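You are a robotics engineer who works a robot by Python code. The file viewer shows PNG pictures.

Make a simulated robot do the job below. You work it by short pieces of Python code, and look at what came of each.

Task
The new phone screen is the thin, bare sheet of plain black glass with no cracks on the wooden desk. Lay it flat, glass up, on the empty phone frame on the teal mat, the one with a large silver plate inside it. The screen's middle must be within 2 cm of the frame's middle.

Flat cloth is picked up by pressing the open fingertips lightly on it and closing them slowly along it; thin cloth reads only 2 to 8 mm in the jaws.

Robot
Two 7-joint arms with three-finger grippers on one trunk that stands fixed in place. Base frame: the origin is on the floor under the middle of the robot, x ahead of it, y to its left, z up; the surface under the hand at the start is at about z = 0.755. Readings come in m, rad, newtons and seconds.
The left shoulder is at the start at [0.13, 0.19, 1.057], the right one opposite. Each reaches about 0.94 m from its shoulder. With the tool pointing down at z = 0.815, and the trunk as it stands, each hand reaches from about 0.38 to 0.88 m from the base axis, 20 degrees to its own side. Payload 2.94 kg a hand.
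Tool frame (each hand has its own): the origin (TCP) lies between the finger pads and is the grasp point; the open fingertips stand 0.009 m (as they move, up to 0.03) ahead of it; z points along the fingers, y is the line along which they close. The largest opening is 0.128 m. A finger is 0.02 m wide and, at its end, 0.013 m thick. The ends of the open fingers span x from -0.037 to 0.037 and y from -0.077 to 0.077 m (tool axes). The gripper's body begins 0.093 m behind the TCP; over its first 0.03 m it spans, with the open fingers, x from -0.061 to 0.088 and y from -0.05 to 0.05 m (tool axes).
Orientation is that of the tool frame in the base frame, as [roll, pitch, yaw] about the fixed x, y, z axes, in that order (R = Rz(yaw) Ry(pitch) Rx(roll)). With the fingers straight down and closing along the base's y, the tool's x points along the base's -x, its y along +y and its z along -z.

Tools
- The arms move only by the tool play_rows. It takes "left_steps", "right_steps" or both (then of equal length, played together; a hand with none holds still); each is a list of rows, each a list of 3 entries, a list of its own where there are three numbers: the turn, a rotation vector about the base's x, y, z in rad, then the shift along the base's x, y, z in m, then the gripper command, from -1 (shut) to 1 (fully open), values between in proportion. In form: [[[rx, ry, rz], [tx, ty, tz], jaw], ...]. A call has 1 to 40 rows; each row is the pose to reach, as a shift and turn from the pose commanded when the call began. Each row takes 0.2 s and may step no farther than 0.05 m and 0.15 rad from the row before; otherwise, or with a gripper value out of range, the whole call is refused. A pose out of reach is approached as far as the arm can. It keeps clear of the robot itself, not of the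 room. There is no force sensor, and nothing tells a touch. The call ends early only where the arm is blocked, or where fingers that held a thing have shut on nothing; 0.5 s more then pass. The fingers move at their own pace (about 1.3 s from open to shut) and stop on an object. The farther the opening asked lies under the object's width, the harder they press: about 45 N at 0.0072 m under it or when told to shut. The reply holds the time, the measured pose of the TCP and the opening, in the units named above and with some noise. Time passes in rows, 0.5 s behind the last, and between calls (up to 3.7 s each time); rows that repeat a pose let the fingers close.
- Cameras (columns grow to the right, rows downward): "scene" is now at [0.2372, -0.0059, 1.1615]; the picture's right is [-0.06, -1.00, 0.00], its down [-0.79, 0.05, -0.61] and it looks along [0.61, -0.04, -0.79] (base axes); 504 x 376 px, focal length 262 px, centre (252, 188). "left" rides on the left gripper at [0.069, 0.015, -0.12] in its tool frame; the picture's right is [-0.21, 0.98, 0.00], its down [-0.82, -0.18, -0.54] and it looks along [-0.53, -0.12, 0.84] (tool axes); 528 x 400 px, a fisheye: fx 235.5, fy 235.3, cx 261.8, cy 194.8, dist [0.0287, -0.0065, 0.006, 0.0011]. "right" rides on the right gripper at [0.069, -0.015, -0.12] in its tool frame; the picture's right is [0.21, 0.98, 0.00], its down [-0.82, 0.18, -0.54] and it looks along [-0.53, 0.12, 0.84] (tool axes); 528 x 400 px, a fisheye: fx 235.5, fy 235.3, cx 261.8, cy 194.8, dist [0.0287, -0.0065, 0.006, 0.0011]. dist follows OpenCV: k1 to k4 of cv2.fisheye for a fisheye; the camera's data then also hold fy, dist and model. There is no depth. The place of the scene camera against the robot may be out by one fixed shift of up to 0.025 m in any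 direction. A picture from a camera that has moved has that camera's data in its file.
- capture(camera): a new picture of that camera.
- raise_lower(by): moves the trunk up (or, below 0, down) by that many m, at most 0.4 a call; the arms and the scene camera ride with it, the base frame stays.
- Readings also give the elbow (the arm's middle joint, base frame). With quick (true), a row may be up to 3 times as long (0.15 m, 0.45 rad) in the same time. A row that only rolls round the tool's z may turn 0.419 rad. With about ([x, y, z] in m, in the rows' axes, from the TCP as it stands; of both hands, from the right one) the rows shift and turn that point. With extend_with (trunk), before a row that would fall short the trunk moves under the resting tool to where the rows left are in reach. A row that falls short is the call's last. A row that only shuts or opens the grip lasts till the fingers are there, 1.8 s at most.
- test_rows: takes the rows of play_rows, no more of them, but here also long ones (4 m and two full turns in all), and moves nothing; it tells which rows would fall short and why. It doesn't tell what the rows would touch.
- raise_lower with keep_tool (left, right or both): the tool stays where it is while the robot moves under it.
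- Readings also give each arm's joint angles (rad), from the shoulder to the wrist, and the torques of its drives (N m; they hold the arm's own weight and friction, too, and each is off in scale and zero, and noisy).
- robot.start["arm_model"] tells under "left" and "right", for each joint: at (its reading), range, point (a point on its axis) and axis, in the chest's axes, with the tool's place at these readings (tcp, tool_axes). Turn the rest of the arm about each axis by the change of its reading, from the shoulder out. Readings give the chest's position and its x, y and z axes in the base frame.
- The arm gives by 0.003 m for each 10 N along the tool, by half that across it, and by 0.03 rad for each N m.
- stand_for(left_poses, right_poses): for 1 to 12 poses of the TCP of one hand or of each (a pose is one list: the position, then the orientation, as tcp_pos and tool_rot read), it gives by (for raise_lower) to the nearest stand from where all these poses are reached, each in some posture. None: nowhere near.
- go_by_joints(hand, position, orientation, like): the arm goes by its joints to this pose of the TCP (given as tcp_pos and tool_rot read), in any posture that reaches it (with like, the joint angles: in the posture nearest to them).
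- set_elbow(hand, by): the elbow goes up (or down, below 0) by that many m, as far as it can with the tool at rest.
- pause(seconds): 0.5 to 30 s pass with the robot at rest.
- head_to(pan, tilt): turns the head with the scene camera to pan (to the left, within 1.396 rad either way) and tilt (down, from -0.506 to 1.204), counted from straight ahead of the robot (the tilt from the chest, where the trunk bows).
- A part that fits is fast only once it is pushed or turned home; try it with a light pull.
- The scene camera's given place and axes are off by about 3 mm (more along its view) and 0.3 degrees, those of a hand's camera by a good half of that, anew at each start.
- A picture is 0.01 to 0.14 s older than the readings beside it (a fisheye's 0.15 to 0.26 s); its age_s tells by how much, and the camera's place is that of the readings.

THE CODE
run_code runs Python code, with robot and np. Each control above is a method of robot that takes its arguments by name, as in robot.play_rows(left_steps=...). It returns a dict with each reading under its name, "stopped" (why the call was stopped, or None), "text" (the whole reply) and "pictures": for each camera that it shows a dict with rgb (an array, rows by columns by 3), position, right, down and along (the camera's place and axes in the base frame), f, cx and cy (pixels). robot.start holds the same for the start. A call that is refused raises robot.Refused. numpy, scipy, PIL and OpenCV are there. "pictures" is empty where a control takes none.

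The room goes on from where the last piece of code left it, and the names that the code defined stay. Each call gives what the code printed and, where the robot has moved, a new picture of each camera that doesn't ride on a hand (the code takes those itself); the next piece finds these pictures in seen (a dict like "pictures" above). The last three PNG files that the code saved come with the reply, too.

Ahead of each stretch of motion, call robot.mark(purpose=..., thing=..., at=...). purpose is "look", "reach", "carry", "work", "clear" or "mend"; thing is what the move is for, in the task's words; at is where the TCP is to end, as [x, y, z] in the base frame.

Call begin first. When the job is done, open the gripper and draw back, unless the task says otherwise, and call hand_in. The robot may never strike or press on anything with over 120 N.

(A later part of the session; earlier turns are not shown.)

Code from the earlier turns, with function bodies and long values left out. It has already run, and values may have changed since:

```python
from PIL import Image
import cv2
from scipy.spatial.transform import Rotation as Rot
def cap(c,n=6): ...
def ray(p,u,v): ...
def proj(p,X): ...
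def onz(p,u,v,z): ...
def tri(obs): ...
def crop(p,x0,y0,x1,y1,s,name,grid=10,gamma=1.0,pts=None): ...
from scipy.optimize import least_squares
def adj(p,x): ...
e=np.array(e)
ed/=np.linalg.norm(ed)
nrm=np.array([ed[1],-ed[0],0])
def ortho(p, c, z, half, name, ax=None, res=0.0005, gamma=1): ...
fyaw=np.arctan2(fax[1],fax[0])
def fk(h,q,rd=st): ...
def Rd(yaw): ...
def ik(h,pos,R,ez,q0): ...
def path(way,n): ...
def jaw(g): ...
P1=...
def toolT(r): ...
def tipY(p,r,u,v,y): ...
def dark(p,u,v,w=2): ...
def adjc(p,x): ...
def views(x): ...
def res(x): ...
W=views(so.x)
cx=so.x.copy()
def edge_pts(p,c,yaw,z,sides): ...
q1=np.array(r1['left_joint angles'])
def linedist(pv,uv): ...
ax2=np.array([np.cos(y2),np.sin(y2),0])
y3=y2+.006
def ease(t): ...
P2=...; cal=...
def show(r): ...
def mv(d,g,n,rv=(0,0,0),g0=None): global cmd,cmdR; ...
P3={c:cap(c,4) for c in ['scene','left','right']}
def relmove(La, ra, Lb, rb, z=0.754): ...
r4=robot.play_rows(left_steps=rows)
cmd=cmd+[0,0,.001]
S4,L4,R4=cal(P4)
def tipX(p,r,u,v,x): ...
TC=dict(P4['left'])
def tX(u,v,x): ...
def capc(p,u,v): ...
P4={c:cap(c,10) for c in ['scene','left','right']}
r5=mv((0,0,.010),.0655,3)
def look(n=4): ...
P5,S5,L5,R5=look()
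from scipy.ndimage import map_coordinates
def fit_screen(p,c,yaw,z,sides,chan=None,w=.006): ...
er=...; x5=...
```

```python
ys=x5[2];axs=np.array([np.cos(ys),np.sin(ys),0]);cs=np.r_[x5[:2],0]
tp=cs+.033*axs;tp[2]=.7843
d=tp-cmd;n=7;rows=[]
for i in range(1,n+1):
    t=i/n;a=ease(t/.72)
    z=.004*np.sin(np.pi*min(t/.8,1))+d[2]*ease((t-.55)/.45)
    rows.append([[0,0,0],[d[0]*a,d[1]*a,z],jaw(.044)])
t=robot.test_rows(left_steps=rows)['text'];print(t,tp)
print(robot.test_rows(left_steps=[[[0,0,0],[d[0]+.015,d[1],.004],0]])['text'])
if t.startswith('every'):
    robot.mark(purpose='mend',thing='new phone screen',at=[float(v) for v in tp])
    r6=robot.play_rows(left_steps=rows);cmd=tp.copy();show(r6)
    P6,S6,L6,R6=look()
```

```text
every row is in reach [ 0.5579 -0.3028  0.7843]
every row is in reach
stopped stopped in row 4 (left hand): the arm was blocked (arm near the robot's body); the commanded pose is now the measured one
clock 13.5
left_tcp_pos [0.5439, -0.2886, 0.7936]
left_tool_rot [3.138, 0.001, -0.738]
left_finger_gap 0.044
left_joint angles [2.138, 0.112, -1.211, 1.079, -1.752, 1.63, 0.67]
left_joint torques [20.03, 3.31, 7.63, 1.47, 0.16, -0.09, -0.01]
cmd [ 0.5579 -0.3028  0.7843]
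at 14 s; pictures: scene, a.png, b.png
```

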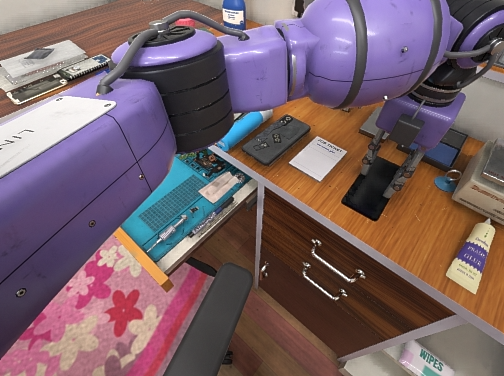

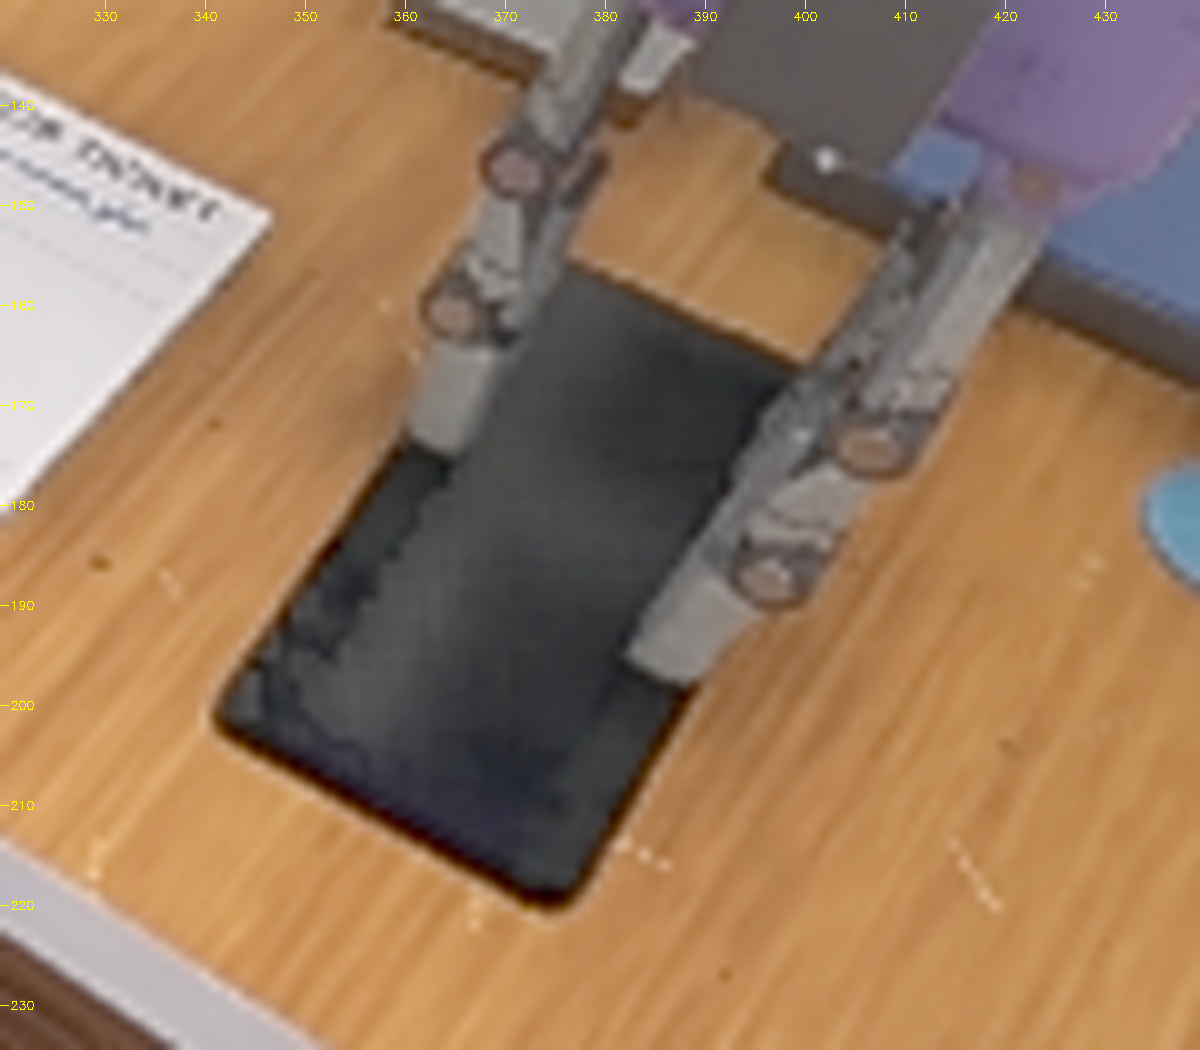

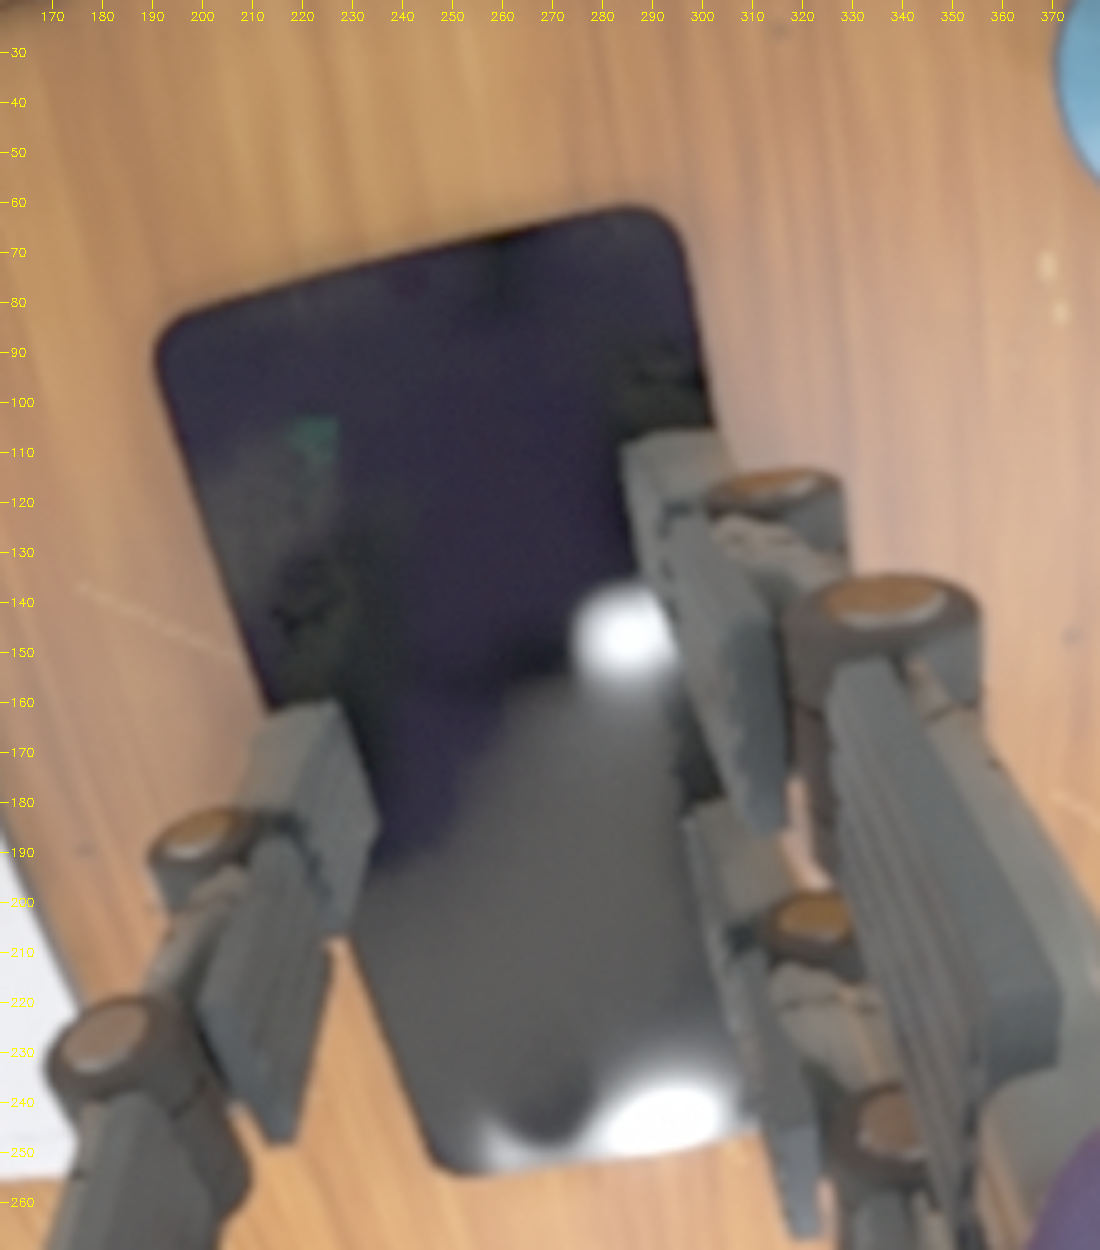

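```python
print(r6['text'])
cmd=np.array(r6['left_tcp_pos']);cmdR=Rot.from_euler('xyz',r6['left_tool_rot'])
rv=(Rot.from_matrix(Rd(ys+np.pi))*cmdR.inv()).as_rotvec();print(rv)
robot.mark(purpose='reach',thing='new phone screen',at=[float(cmd[0]),float(cmd[1]),.7843])
r7=mv((-.0007,-.0005,.7843-cmd[2]),.044,3,rv=rv*[.5,.5,1])
P7,S7,L7,R7=look()
print(relmove(L6,r6,L7,r7))
```

```text
clock: 13.5
left_tcp_pos: [0.5439, -0.2886, 0.7936]
left_tool_rot: [3.138, 0.001, -0.738]
left_finger_gap: 0.044
left_joint angles: [2.138, 0.112, -1.211, 1.079, -1.752, 1.63, 0.67]
left_joint torques: [20.03, 3.31, 7.63, 1.47, 0.16, -0.09, -0.01]
left_elbow: [0.4617, 0.037, 1.0158]
right_tcp_pos: [0.6818, -0.199, 1.0294]
right_tool_rot: [-3.136, 0.196, -3.139]
right_finger_gap: 0.1283
right_joint angles: [2.065, 1.19, -0.808, 1.552, -1.649, 1.925, -2.334]
right_joint torques: [24.07, 4.1, 8.05, 0.38, -0.39, -0.18, 0.07]
right_elbow: [0.4228, -0.406, 1.1062]
left joints allow a turn about the tool's z of: [0.175, -2.443]
trunk travel left (down, up): [-0.258, 0.289]
chest position: [0.0815, 0.0012, 1.0575]
chest axes: [[0.8029, 0.0, -0.5962], [0.0, 1.0, 0.0], [0.5962, 0.0, 0.8029]]
head pan, tilt: [-0.065, 0.908]
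stopped in row 4 (left hand): the arm was blocked (arm near the robot's body); the commanded pose is now the measured one
[ 0.002  -0.0032 -0.0017]
stopped None
clock 14.3
left_tcp_pos [0.5439, -0.2896, 0.7869]
left_tool_rot [3.138, -0.001, -0.738]
left_finger_gap 0.044
left_joint angles [2.129, 0.11, -1.218, 1.08, -1.759, 1.621, 0.672]
left_joint torques [17.5, 2.37, 6.26, 1.17, 0.15, -0.22, -0.01]
cmd [ 0.5432 -0.2891  0.7843]
(array([-0.0003, -0.0011, -0.0064]), array([-0.0052, -0.0007,  0.0002]))
at 14 s; pictures: scene, a.png, b.png
```

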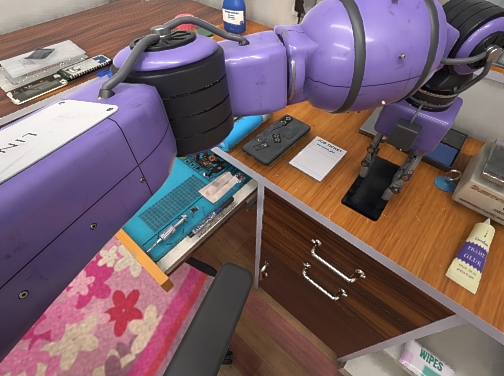

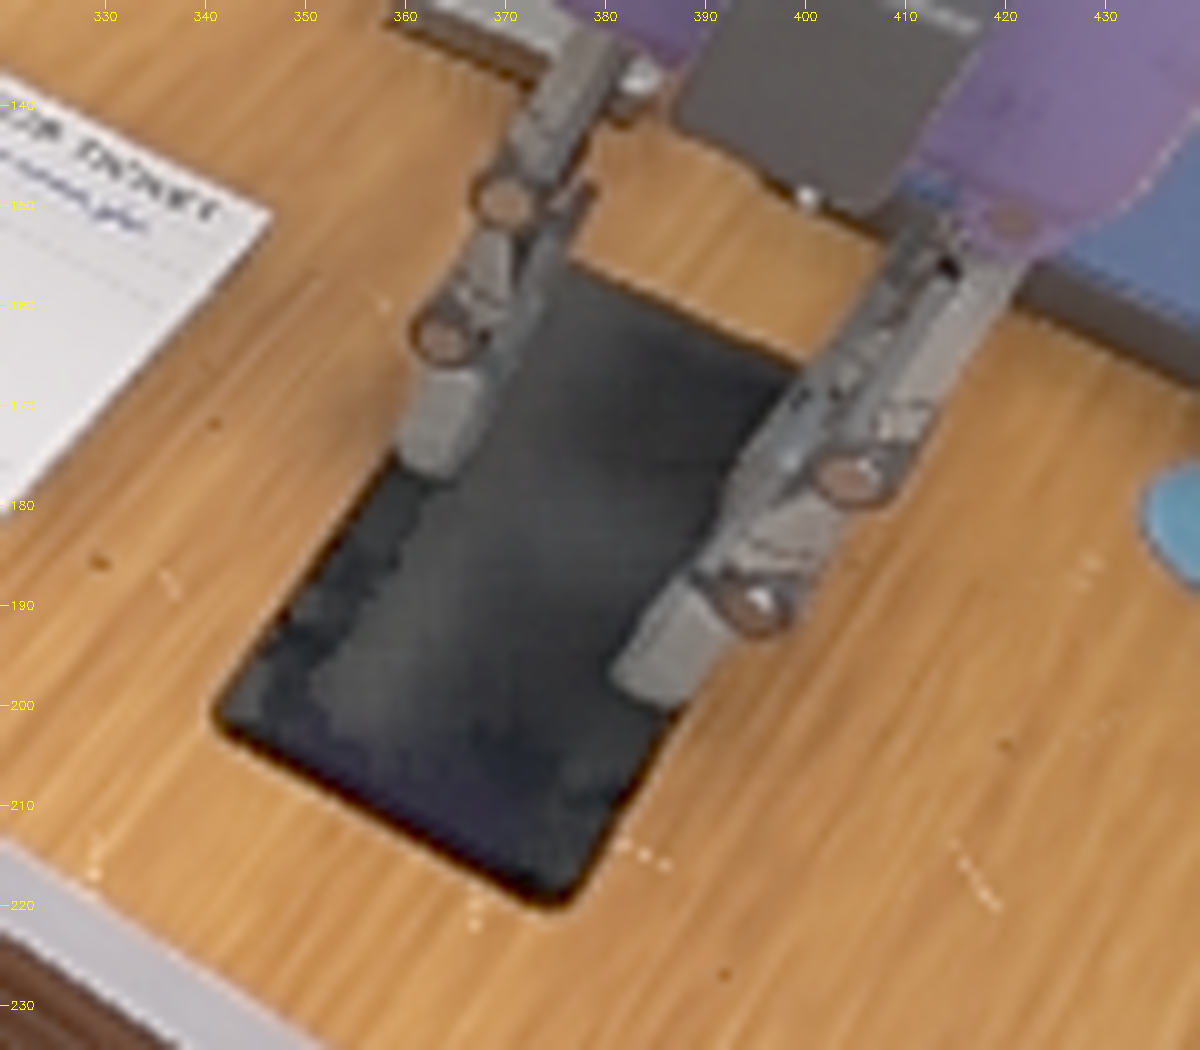

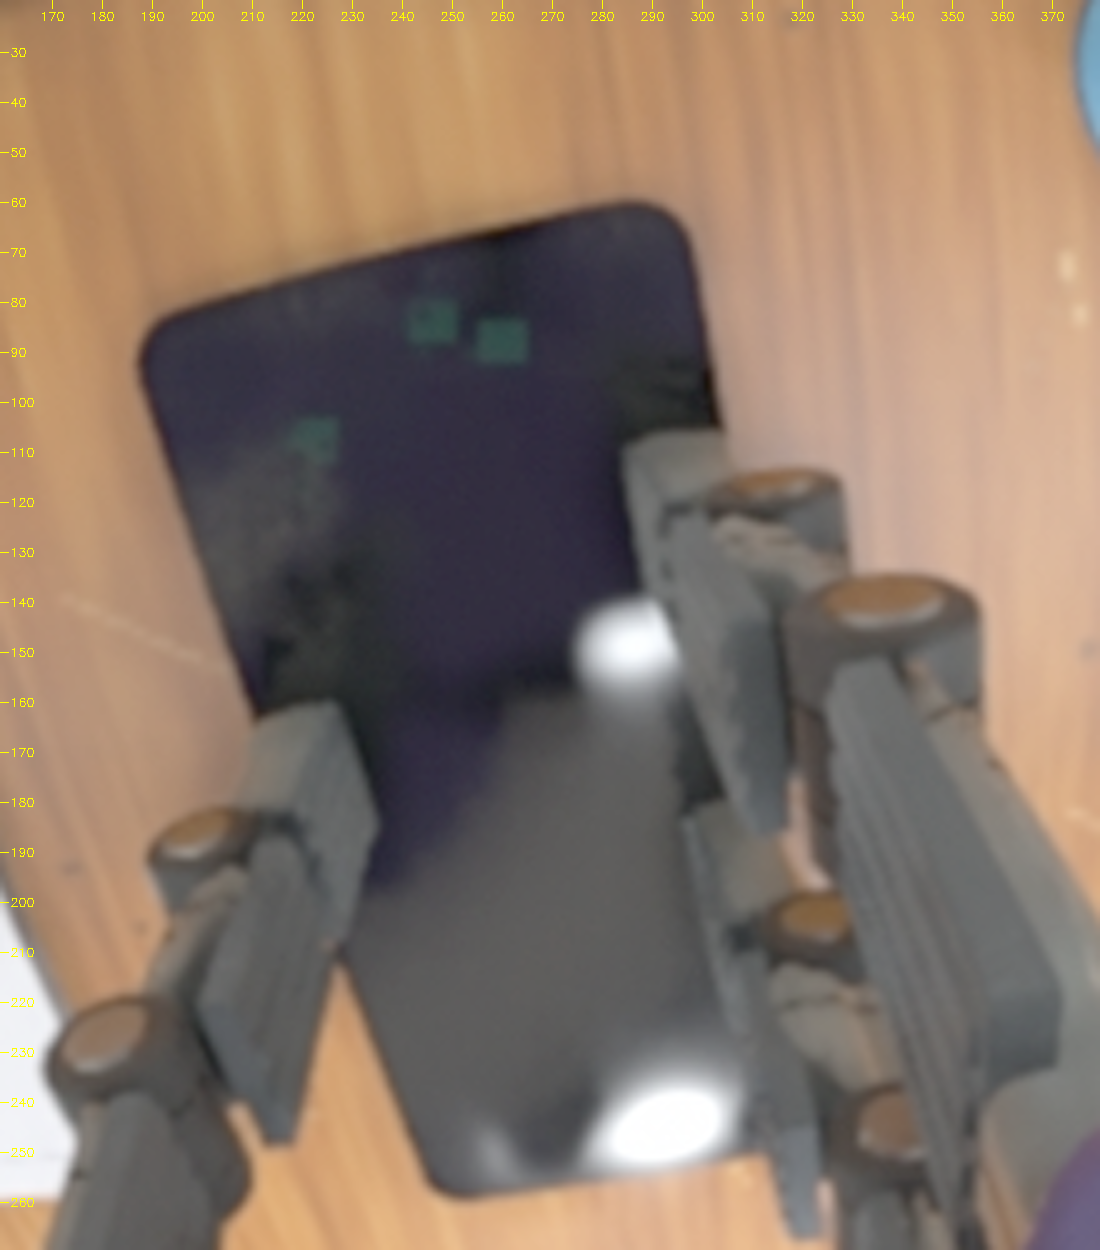

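```python
yT=np.radians(-60);axT=np.array([np.cos(yT),np.sin(yT),0])
cT=e[2]+nrm*.018+ed*(-.05);cT[2]=0
t7=np.array(r7['left_tcp_pos']);off=t7-cs;off[2]=0
dy=yT-ys;tT=cT+Rot.from_rotvec([0,0,dy]).apply(off);d=tT-t7;d[2]=0
print(cT,tT,d,dy)
gT=cT-.048*axT
for p in (tT,gT): print(ik('left',np.r_[p[:2],.785],Rd(yT+np.pi),1.015,q1))
t=robot.test_rows(left_steps=[[[0,0,dy],list(d),jaw(.044)],[[0,0,dy],list(np.r_[gT[:2],.795]-cmd),0],[[0,0,dy],list(np.r_[gT[:2],.775]-cmd),0]])['text'];print(t)
if t.startswith('every'):
    robot.mark(purpose='work',thing='new phone screen',at=[float(tT[0]),float(tT[1]),.785])
    r8=mv(d,.044,14,rv=(0,0,dy))
    def look(n=4):
        P={c:cap(c,n) for c in ['scene','left']}
        crop(P['scene'],270,150,420,290,8,'a.png',gamma=.6)
        crop(P['left'],140,0,400,290,4,'b.png',gamma=.6,grid=20)
        return P,adj(P['scene'],cx[:6]),adjc(P['left'],cx[6:12])
    P8,S8,L8=look()
```

```text
[ 0.4519 -0.2058  0.    ] [ 0.4591 -0.2176  0.    ] [-0.0848  0.072   0.    ] -0.3075158078955764
(array([ 2.0943,  0.3391, -1.2966,  1.6341, -1.6925,  1.6058,  0.6942]), array([0.4855, 0.1187, 1.015 ]), np.float64(2.3850838954628445e-29))
(array([ 2.0645,  0.4688, -1.3065,  1.8784, -1.6851,  1.6051,  0.8065]), array([0.4918, 0.167 , 1.015 ]), np.float64(1.6429417667492018e-22))
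every row is in reach
stopped None
clock 17.5
left_tcp_pos [0.4602, -0.218, 0.7867]
left_tool_rot [-3.141, -0.001, -1.048]
left_finger_gap 0.044
left_joint angles [2.046, 0.325, -1.239, 1.635, -1.744, 1.665, 0.688]
left_joint torques [16.39, 1.7, 6.52, 1.46, 0.63, 0.5, -0.07]
cmd [ 0.4584 -0.2171  0.7843]
at 18 s; pictures: scene, a.png, b.png
```

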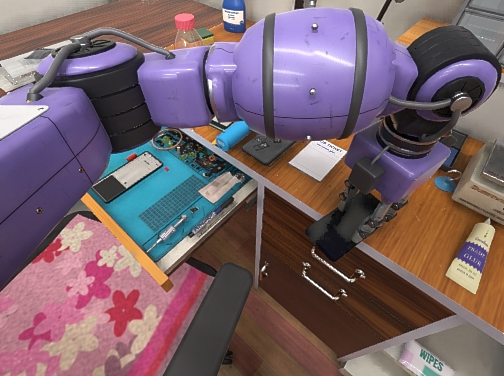

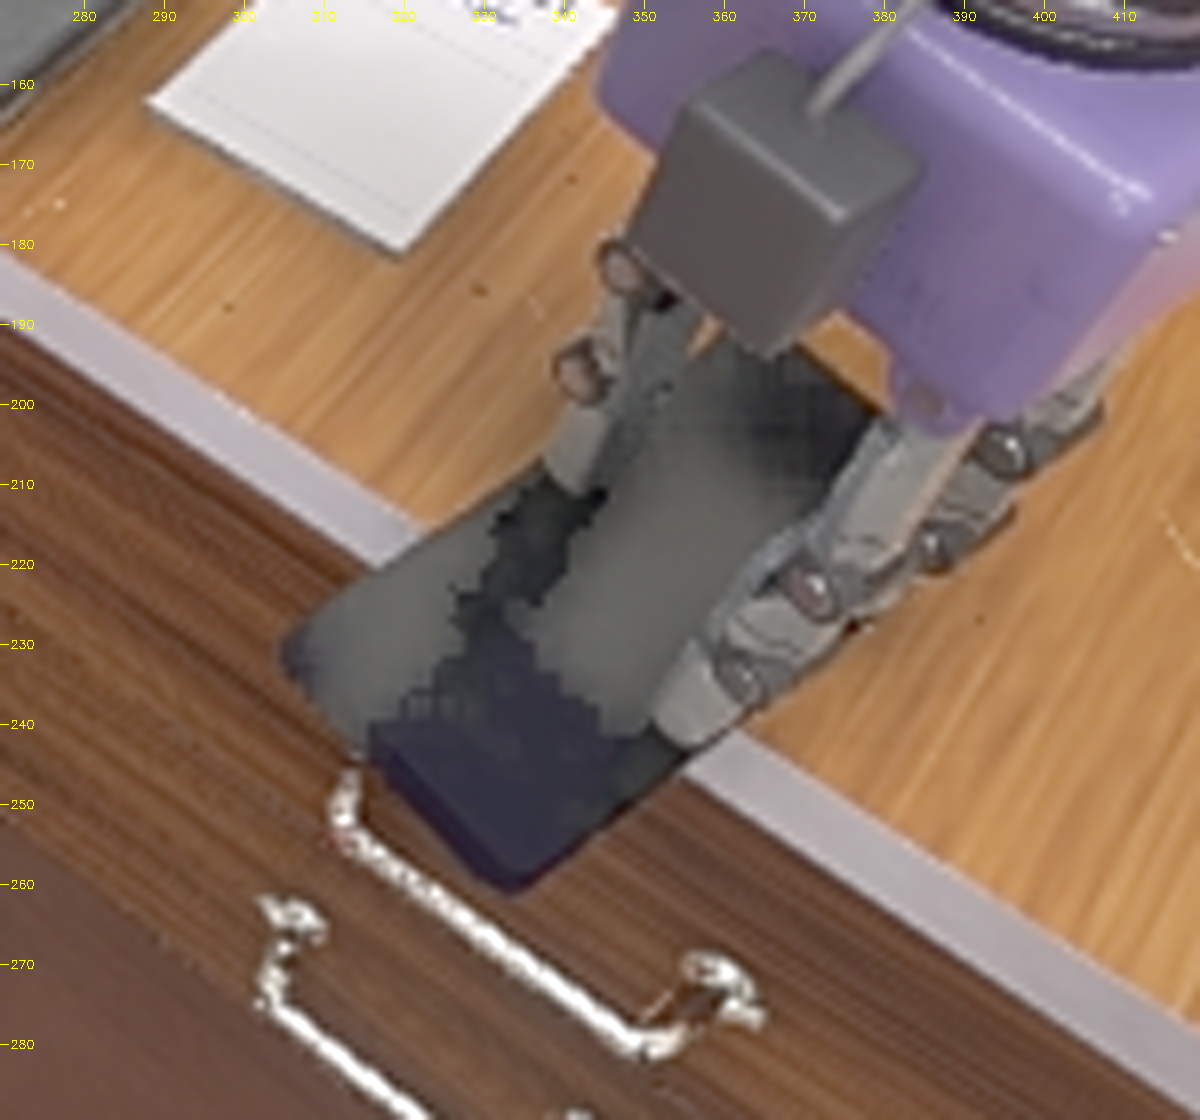

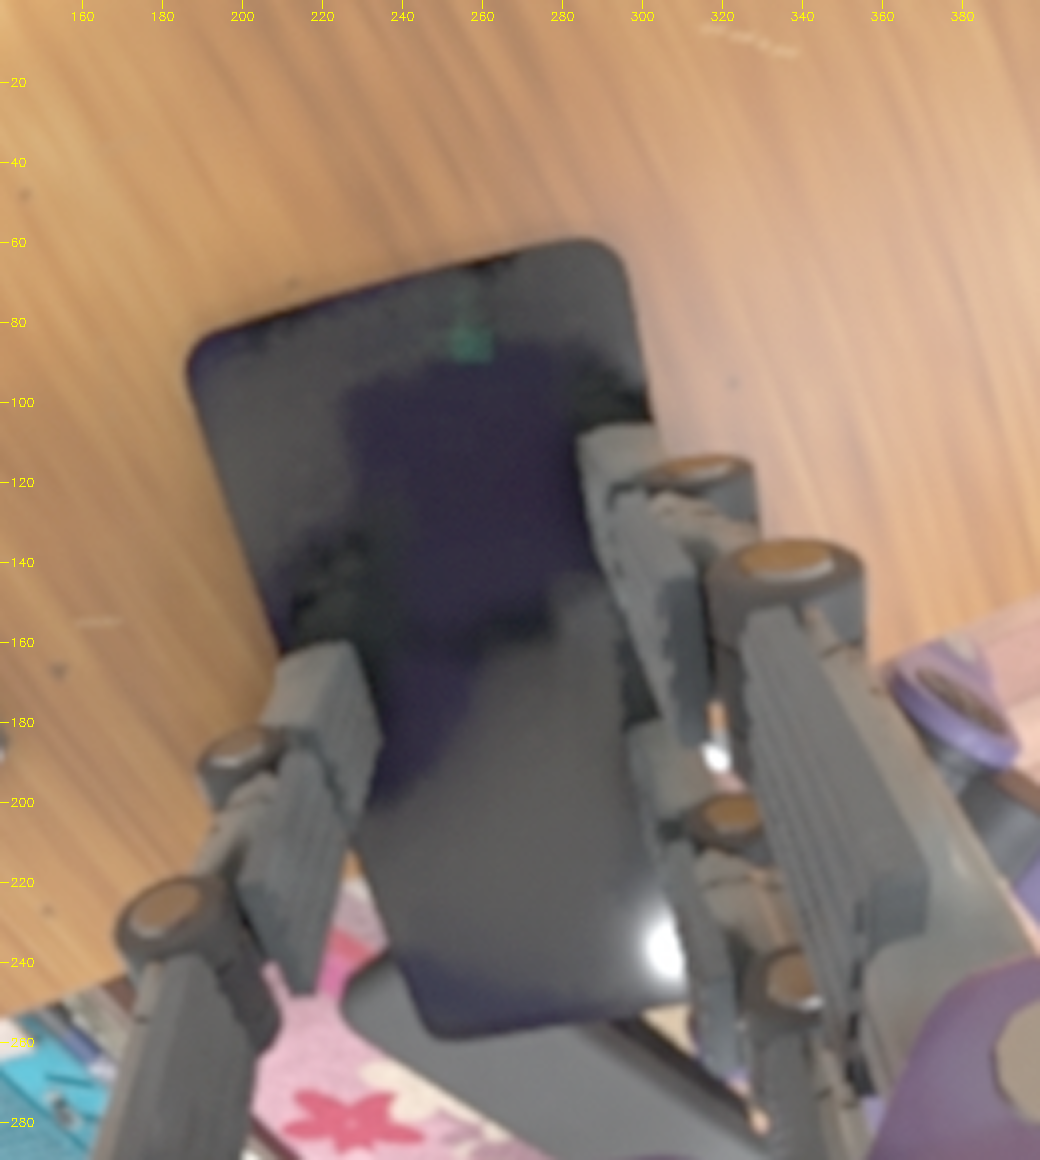

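```python
x8,er=fit_screen(L8,cT,yT,.757,dict(R=[(.054,.07)],L=[(.03,.07),(-.066,-.035)],F=[(-.025,.025)],N=[(-.027,.015)]))
print(x8,er,np.degrees(x8[2]))
c8=np.r_[x8[:2],.755]
E=np.array([onz(L8,*uv,.755) for uv in [(140,252),(169,243.5),(226,219),(359,165),(399,148.5)]])
print('edge',(E-e[2])@nrm,(E-e[2])@ed,'centre inward',(c8-e[2])@nrm)
ax8=np.array([np.cos(x8[2]),np.sin(x8[2]),0]);rt8=np.array([ax8[1],-ax8[0],0])
for o in (.048,.051,.054):
    g_=c8-o*ax8
    print(o,'f1',(g_+.037*ax8+.034*rt8-e[2])@nrm,'thumb',(g_+.01*ax8-.055*rt8-e[2])@nrm,'f2 contact',.079-.006-o-.017)
ims=[ortho(p,c8,.756,.11,None,ax=ax8,res=.0003,gamma=.7) for p in (S8,L8)]
Image.fromarray(np.hstack(ims)).save('a.png')
```

```text
[ 0.4539 -0.2068 -1.0337  0.0708  0.1593] 0.06740584136131697 -59.226296089755984
edge [0.0042 0.0008 0.0021 0.0008 0.0002] [ 0.1016  0.0616 -0.0042 -0.117  -0.1515] centre inward 0.02009235110889044
0.048 f1 0.0012114383547276654 thumb -0.0035096497130629946 f2 contact 0.007999999999999993
0.051 f1 -0.0016998714440472841 thumb -0.006420959511837903 f2 contact 0.0049999999999999975
0.054 f1 -0.004611181242822229 thumb -0.00933226931061289 f2 contact 0.001999999999999995
at 18 s; pictures: a.png
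```

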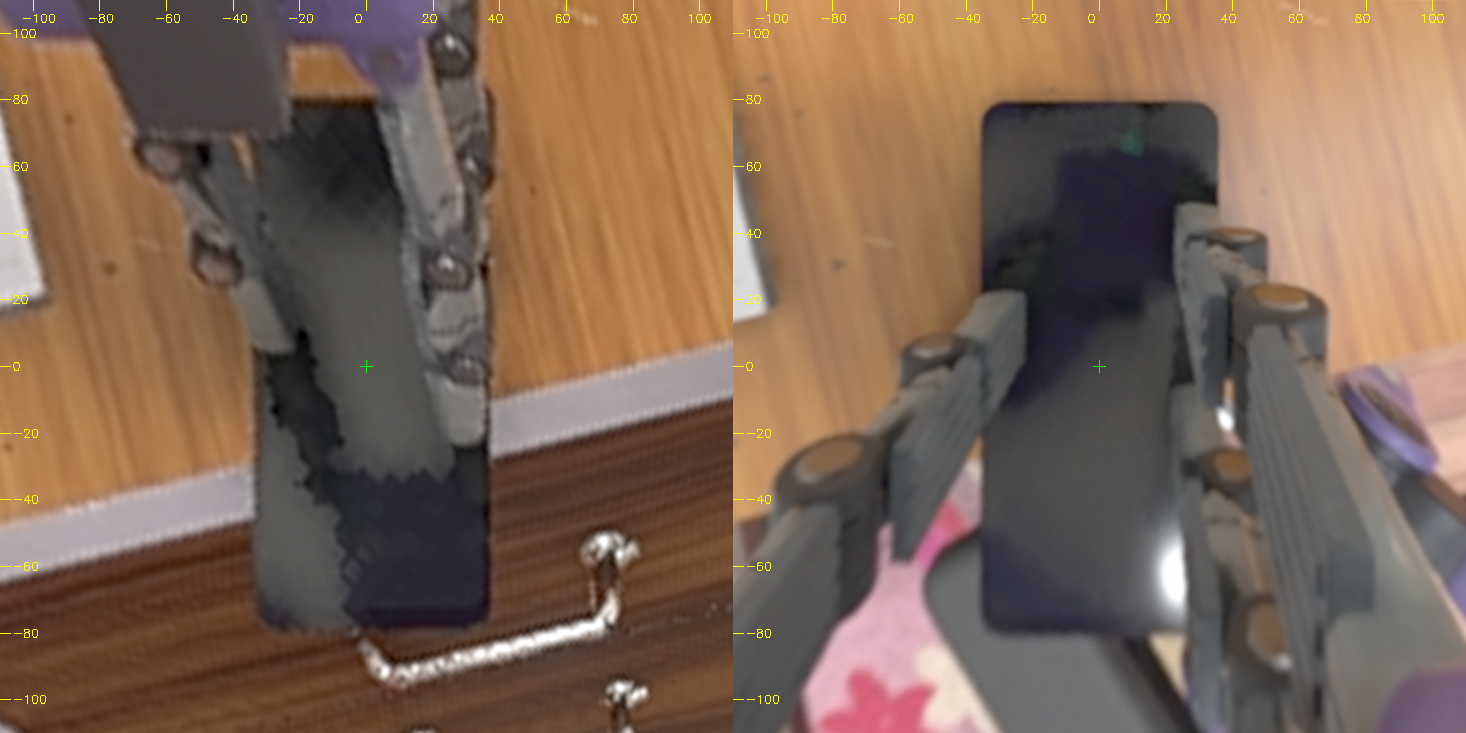

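```python
g8=c8-.051*ax8;g8[2]=.786
d=g8-cmd;dyaw=x8[2]-yT;n=9;rows=[]
zz=[.004,.010,.0125,.013,.013,.012,.009,.004,d[2]]
for i in range(1,n+1):
    a=ease((i-2)/6)
    rows.append([[0,0,dyaw*a],[d[0]*a,d[1]*a,zz[i-1]],jaw(.044 if i<3 else .084)])
robot.mark(purpose='reach',thing='new phone screen',at=[float(g8[0]),float(g8[1]),.778])
r9=robot.play_rows(left_steps=rows);cmd=g8.copy();cmdR=Rot.from_rotvec([0,0,dyaw])*cmdR;show(r9)
P9,S9,L9=look()
x9,er=fit_screen(L9,c8,x8[2],.757,dict(R=[(0,.07)],L=[(-.025,.07)],N=[(-.025,.025)]));print(x9,er)
t9,Rt9=toolT(r9);print('centre in tool',Rt9.T@(np.r_[x9[:2],.757]-t9))
ortho(L9,t9,.756,.09,'c.png',ax=np.r_[Rt9[:2,0],0],res=.0002,gamma=.7);
```

```text
stopped None
clock 19.7
left_tcp_pos [0.4279, -0.1625, 0.7858]
left_tool_rot [3.14, -0.001, -1.034]
left_finger_gap 0.0841
left_joint angles [1.991, 0.452, -1.232, 1.885, -1.735, 1.684, 0.812]
left_joint torques [16.91, 2.09, 8.59, 1.68, -0.02, -0.21, 0.03]
cmd [ 0.4278 -0.163   0.786 ]
[ 0.4517 -0.2044 -1.0339  0.0711  0.158 ] 0.09658330778887156
centre in tool [0.0482 0.001  0.0288]
at 20 s; pictures: scene, a.png, b.png, c.png
```

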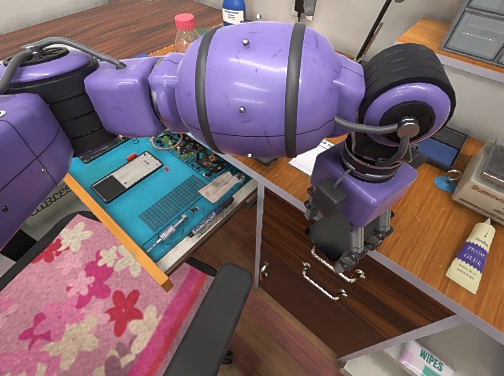

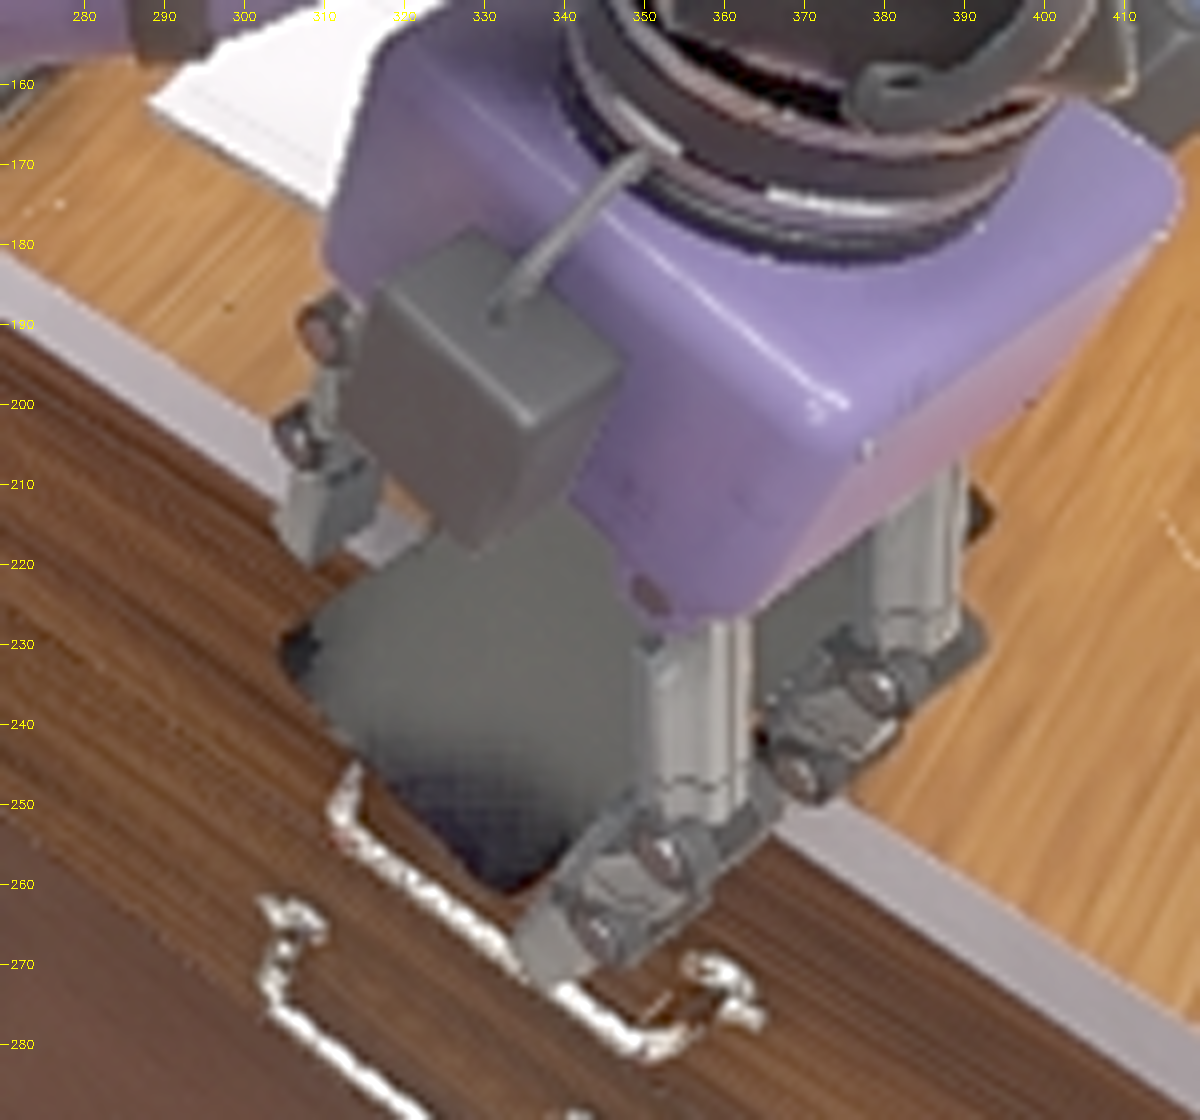

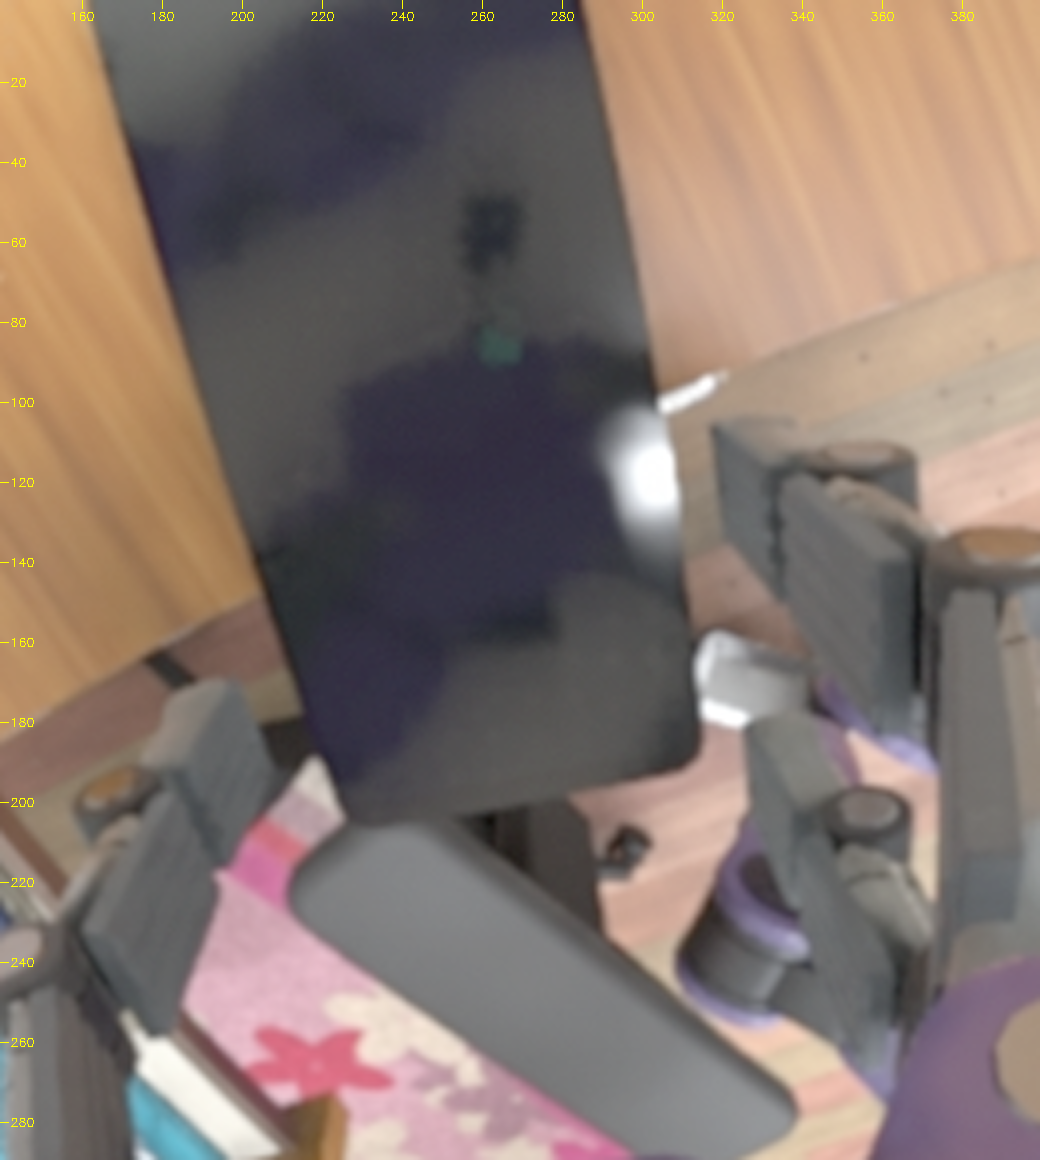

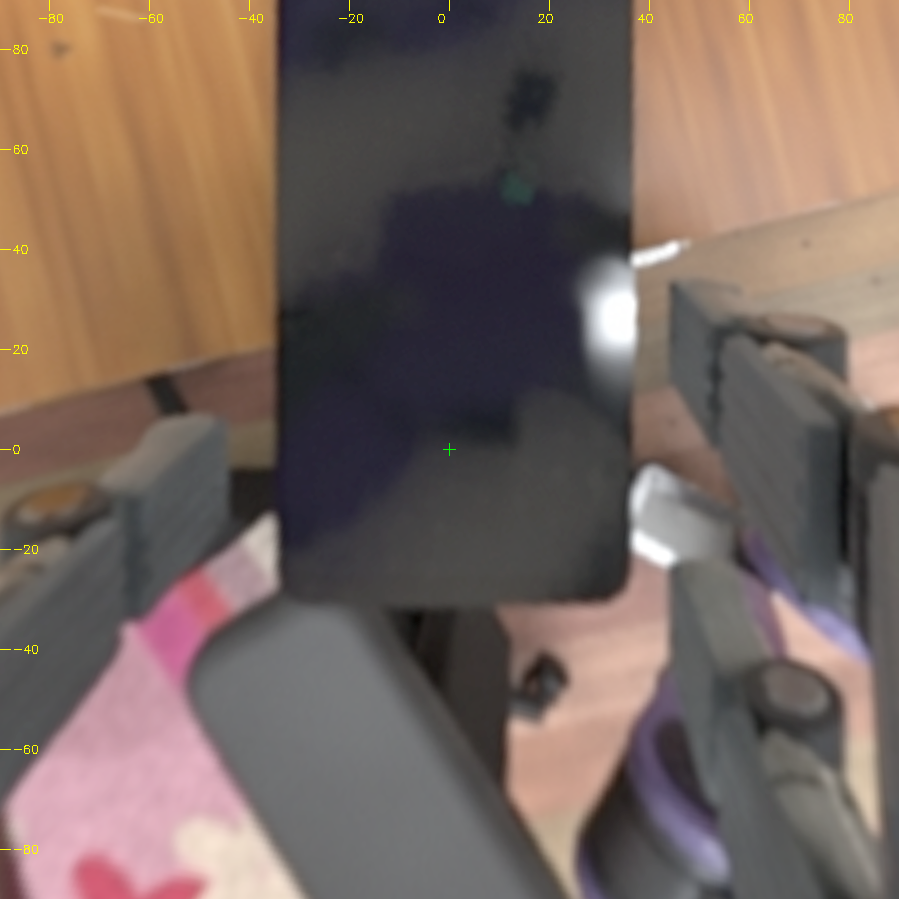

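```python
d=-.0008*ax8+.0005*rt8+np.array([0,0,-.008])
gaps=[.084,.084,.084,.080,.0762,.0727,.0692,.0657,.0657]
rows=[[[0,0,0],list(d*ease((i+1)/3)),jaw(g)] for i,g in enumerate(gaps)]
r10=robot.play_rows(left_steps=rows);cmd=cmd+d;show(r10)
P10,S10,L10=look()
```

```text
stopped None
clock 22.2
left_tcp_pos [0.4269, -0.1625, 0.7789]
left_tool_rot [3.141, 0.001, -1.034]
left_finger_gap 0.0711
left_joint angles [1.981, 0.45, -1.243, 1.887, -1.749, 1.677, 0.812]
left_joint torques [17.27, 2.07, 8.88, 1.57, 0.12, -0.08, 0.03]
cmd [ 0.427  -0.1625  0.778 ]
at 22 s; pictures: scene, a.png, b.png
```

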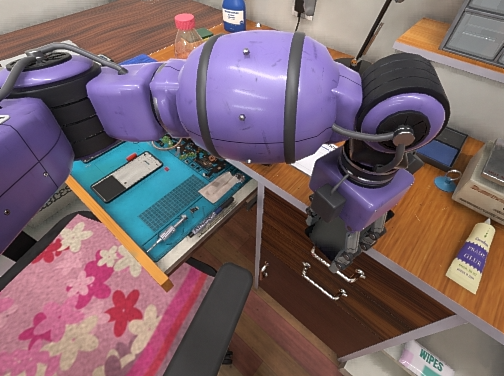

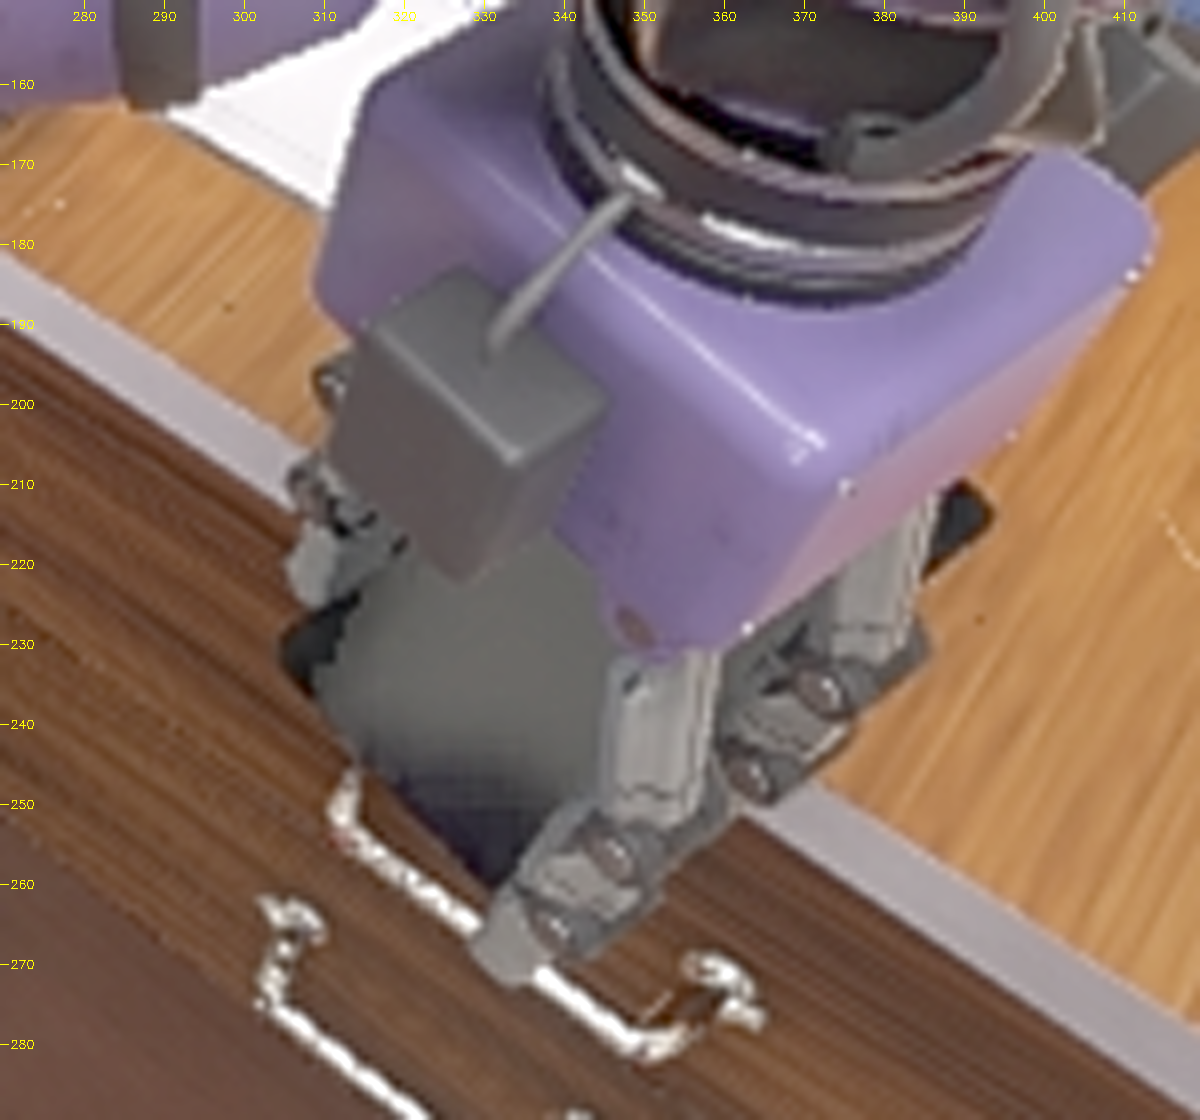

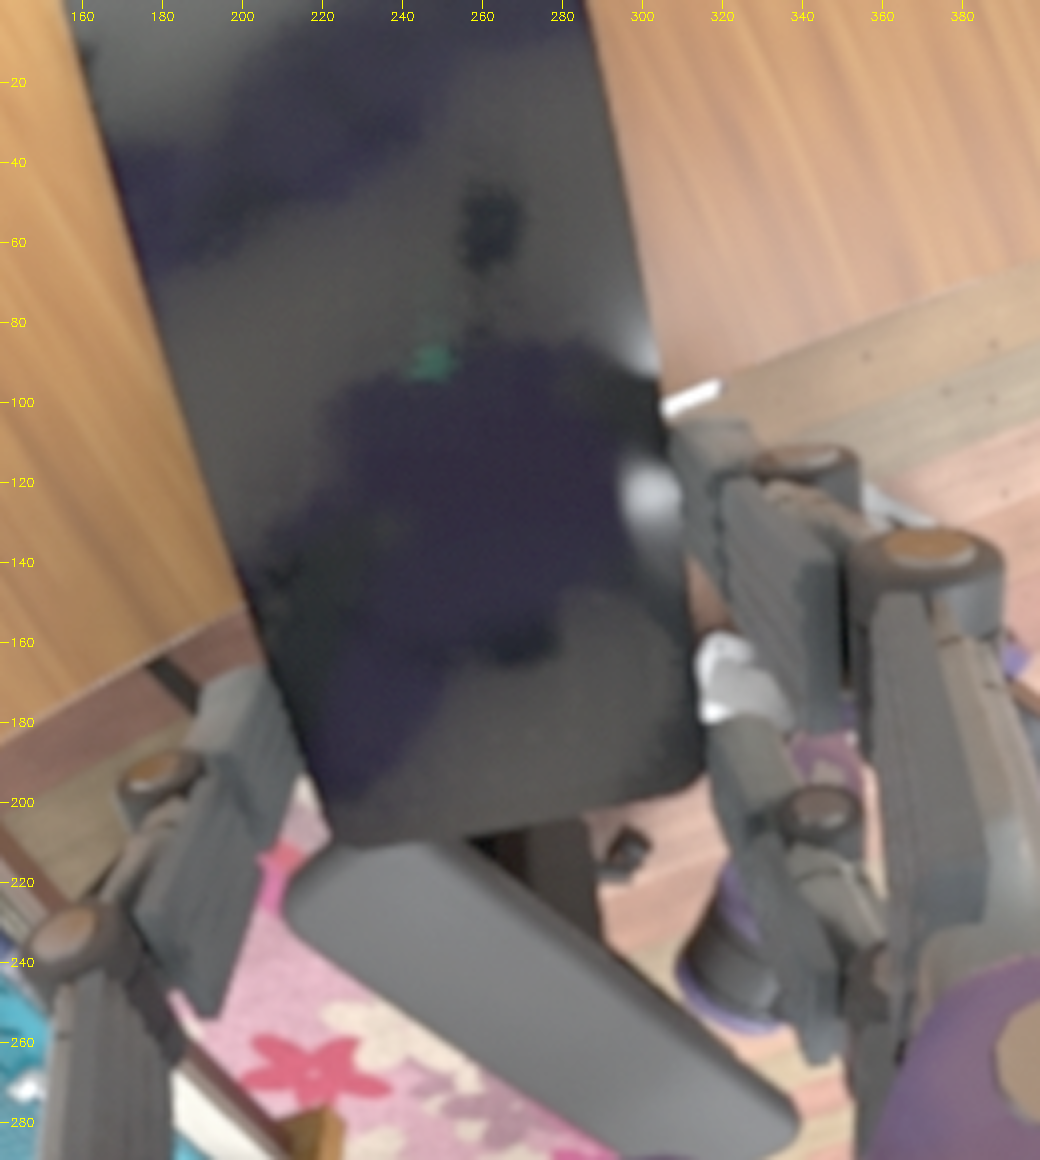

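```python
fr2=np.array([onz(W['L0'],*uv,.666) for uv in [(298.3,87.5),(328,108.5),(281.5,171),(252.3,153.3)]]);fc=fr2.mean(0);print(fc)
fax=np.array([np.cos(fyaw),np.sin(fyaw),0])
pl=fc-.05*fax
robot.mark(purpose='carry',thing='new phone screen',at=[float(pl[0]),float(pl[1]),.693])
r11=mv((0,0,.025),.0657,4)
P11,S11,L11=look()
for Lx,rx,z in ((L10,r10,.757),(L11,r11,.757+r11['left_tcp_pos'][2]-r10['left_tcp_pos'][2])):
    x,er=fit_screen(Lx,c8,x8[2],z,dict(R=[(0,.05)],L=[(-.025,.06)],N=[(-.025,.025)]));t,R=toolT(rx);print(x,er,R.T@(np.r_[x[:2],z]-t))
```

```text
[0.6749 0.2563 0.666 ]
stopped None
clock 23.5
left_tcp_pos [0.4269, -0.1634, 0.8034]
left_tool_rot [3.141, 0.001, -1.034]
left_finger_gap 0.0711
left_joint angles [2.012, 0.454, -1.208, 1.892, -1.705, 1.707, 0.822]
left_joint torques [17.72, 2.65, 9.13, 1.44, 0.1, -0.07, 0.04]
cmd [ 0.427  -0.1625  0.803 ]
[ 0.4513 -0.2058 -1.0376  0.071   0.158 ] 0.0696641899048285 [0.0497 0.0012 0.0219]
[ 0.4529 -0.2065 -1.037   0.0708  0.158 ] 0.09599640581633534 [ 0.0504 -0.0003  0.0218]
at 24 s; pictures: scene, a.png, b.png
```

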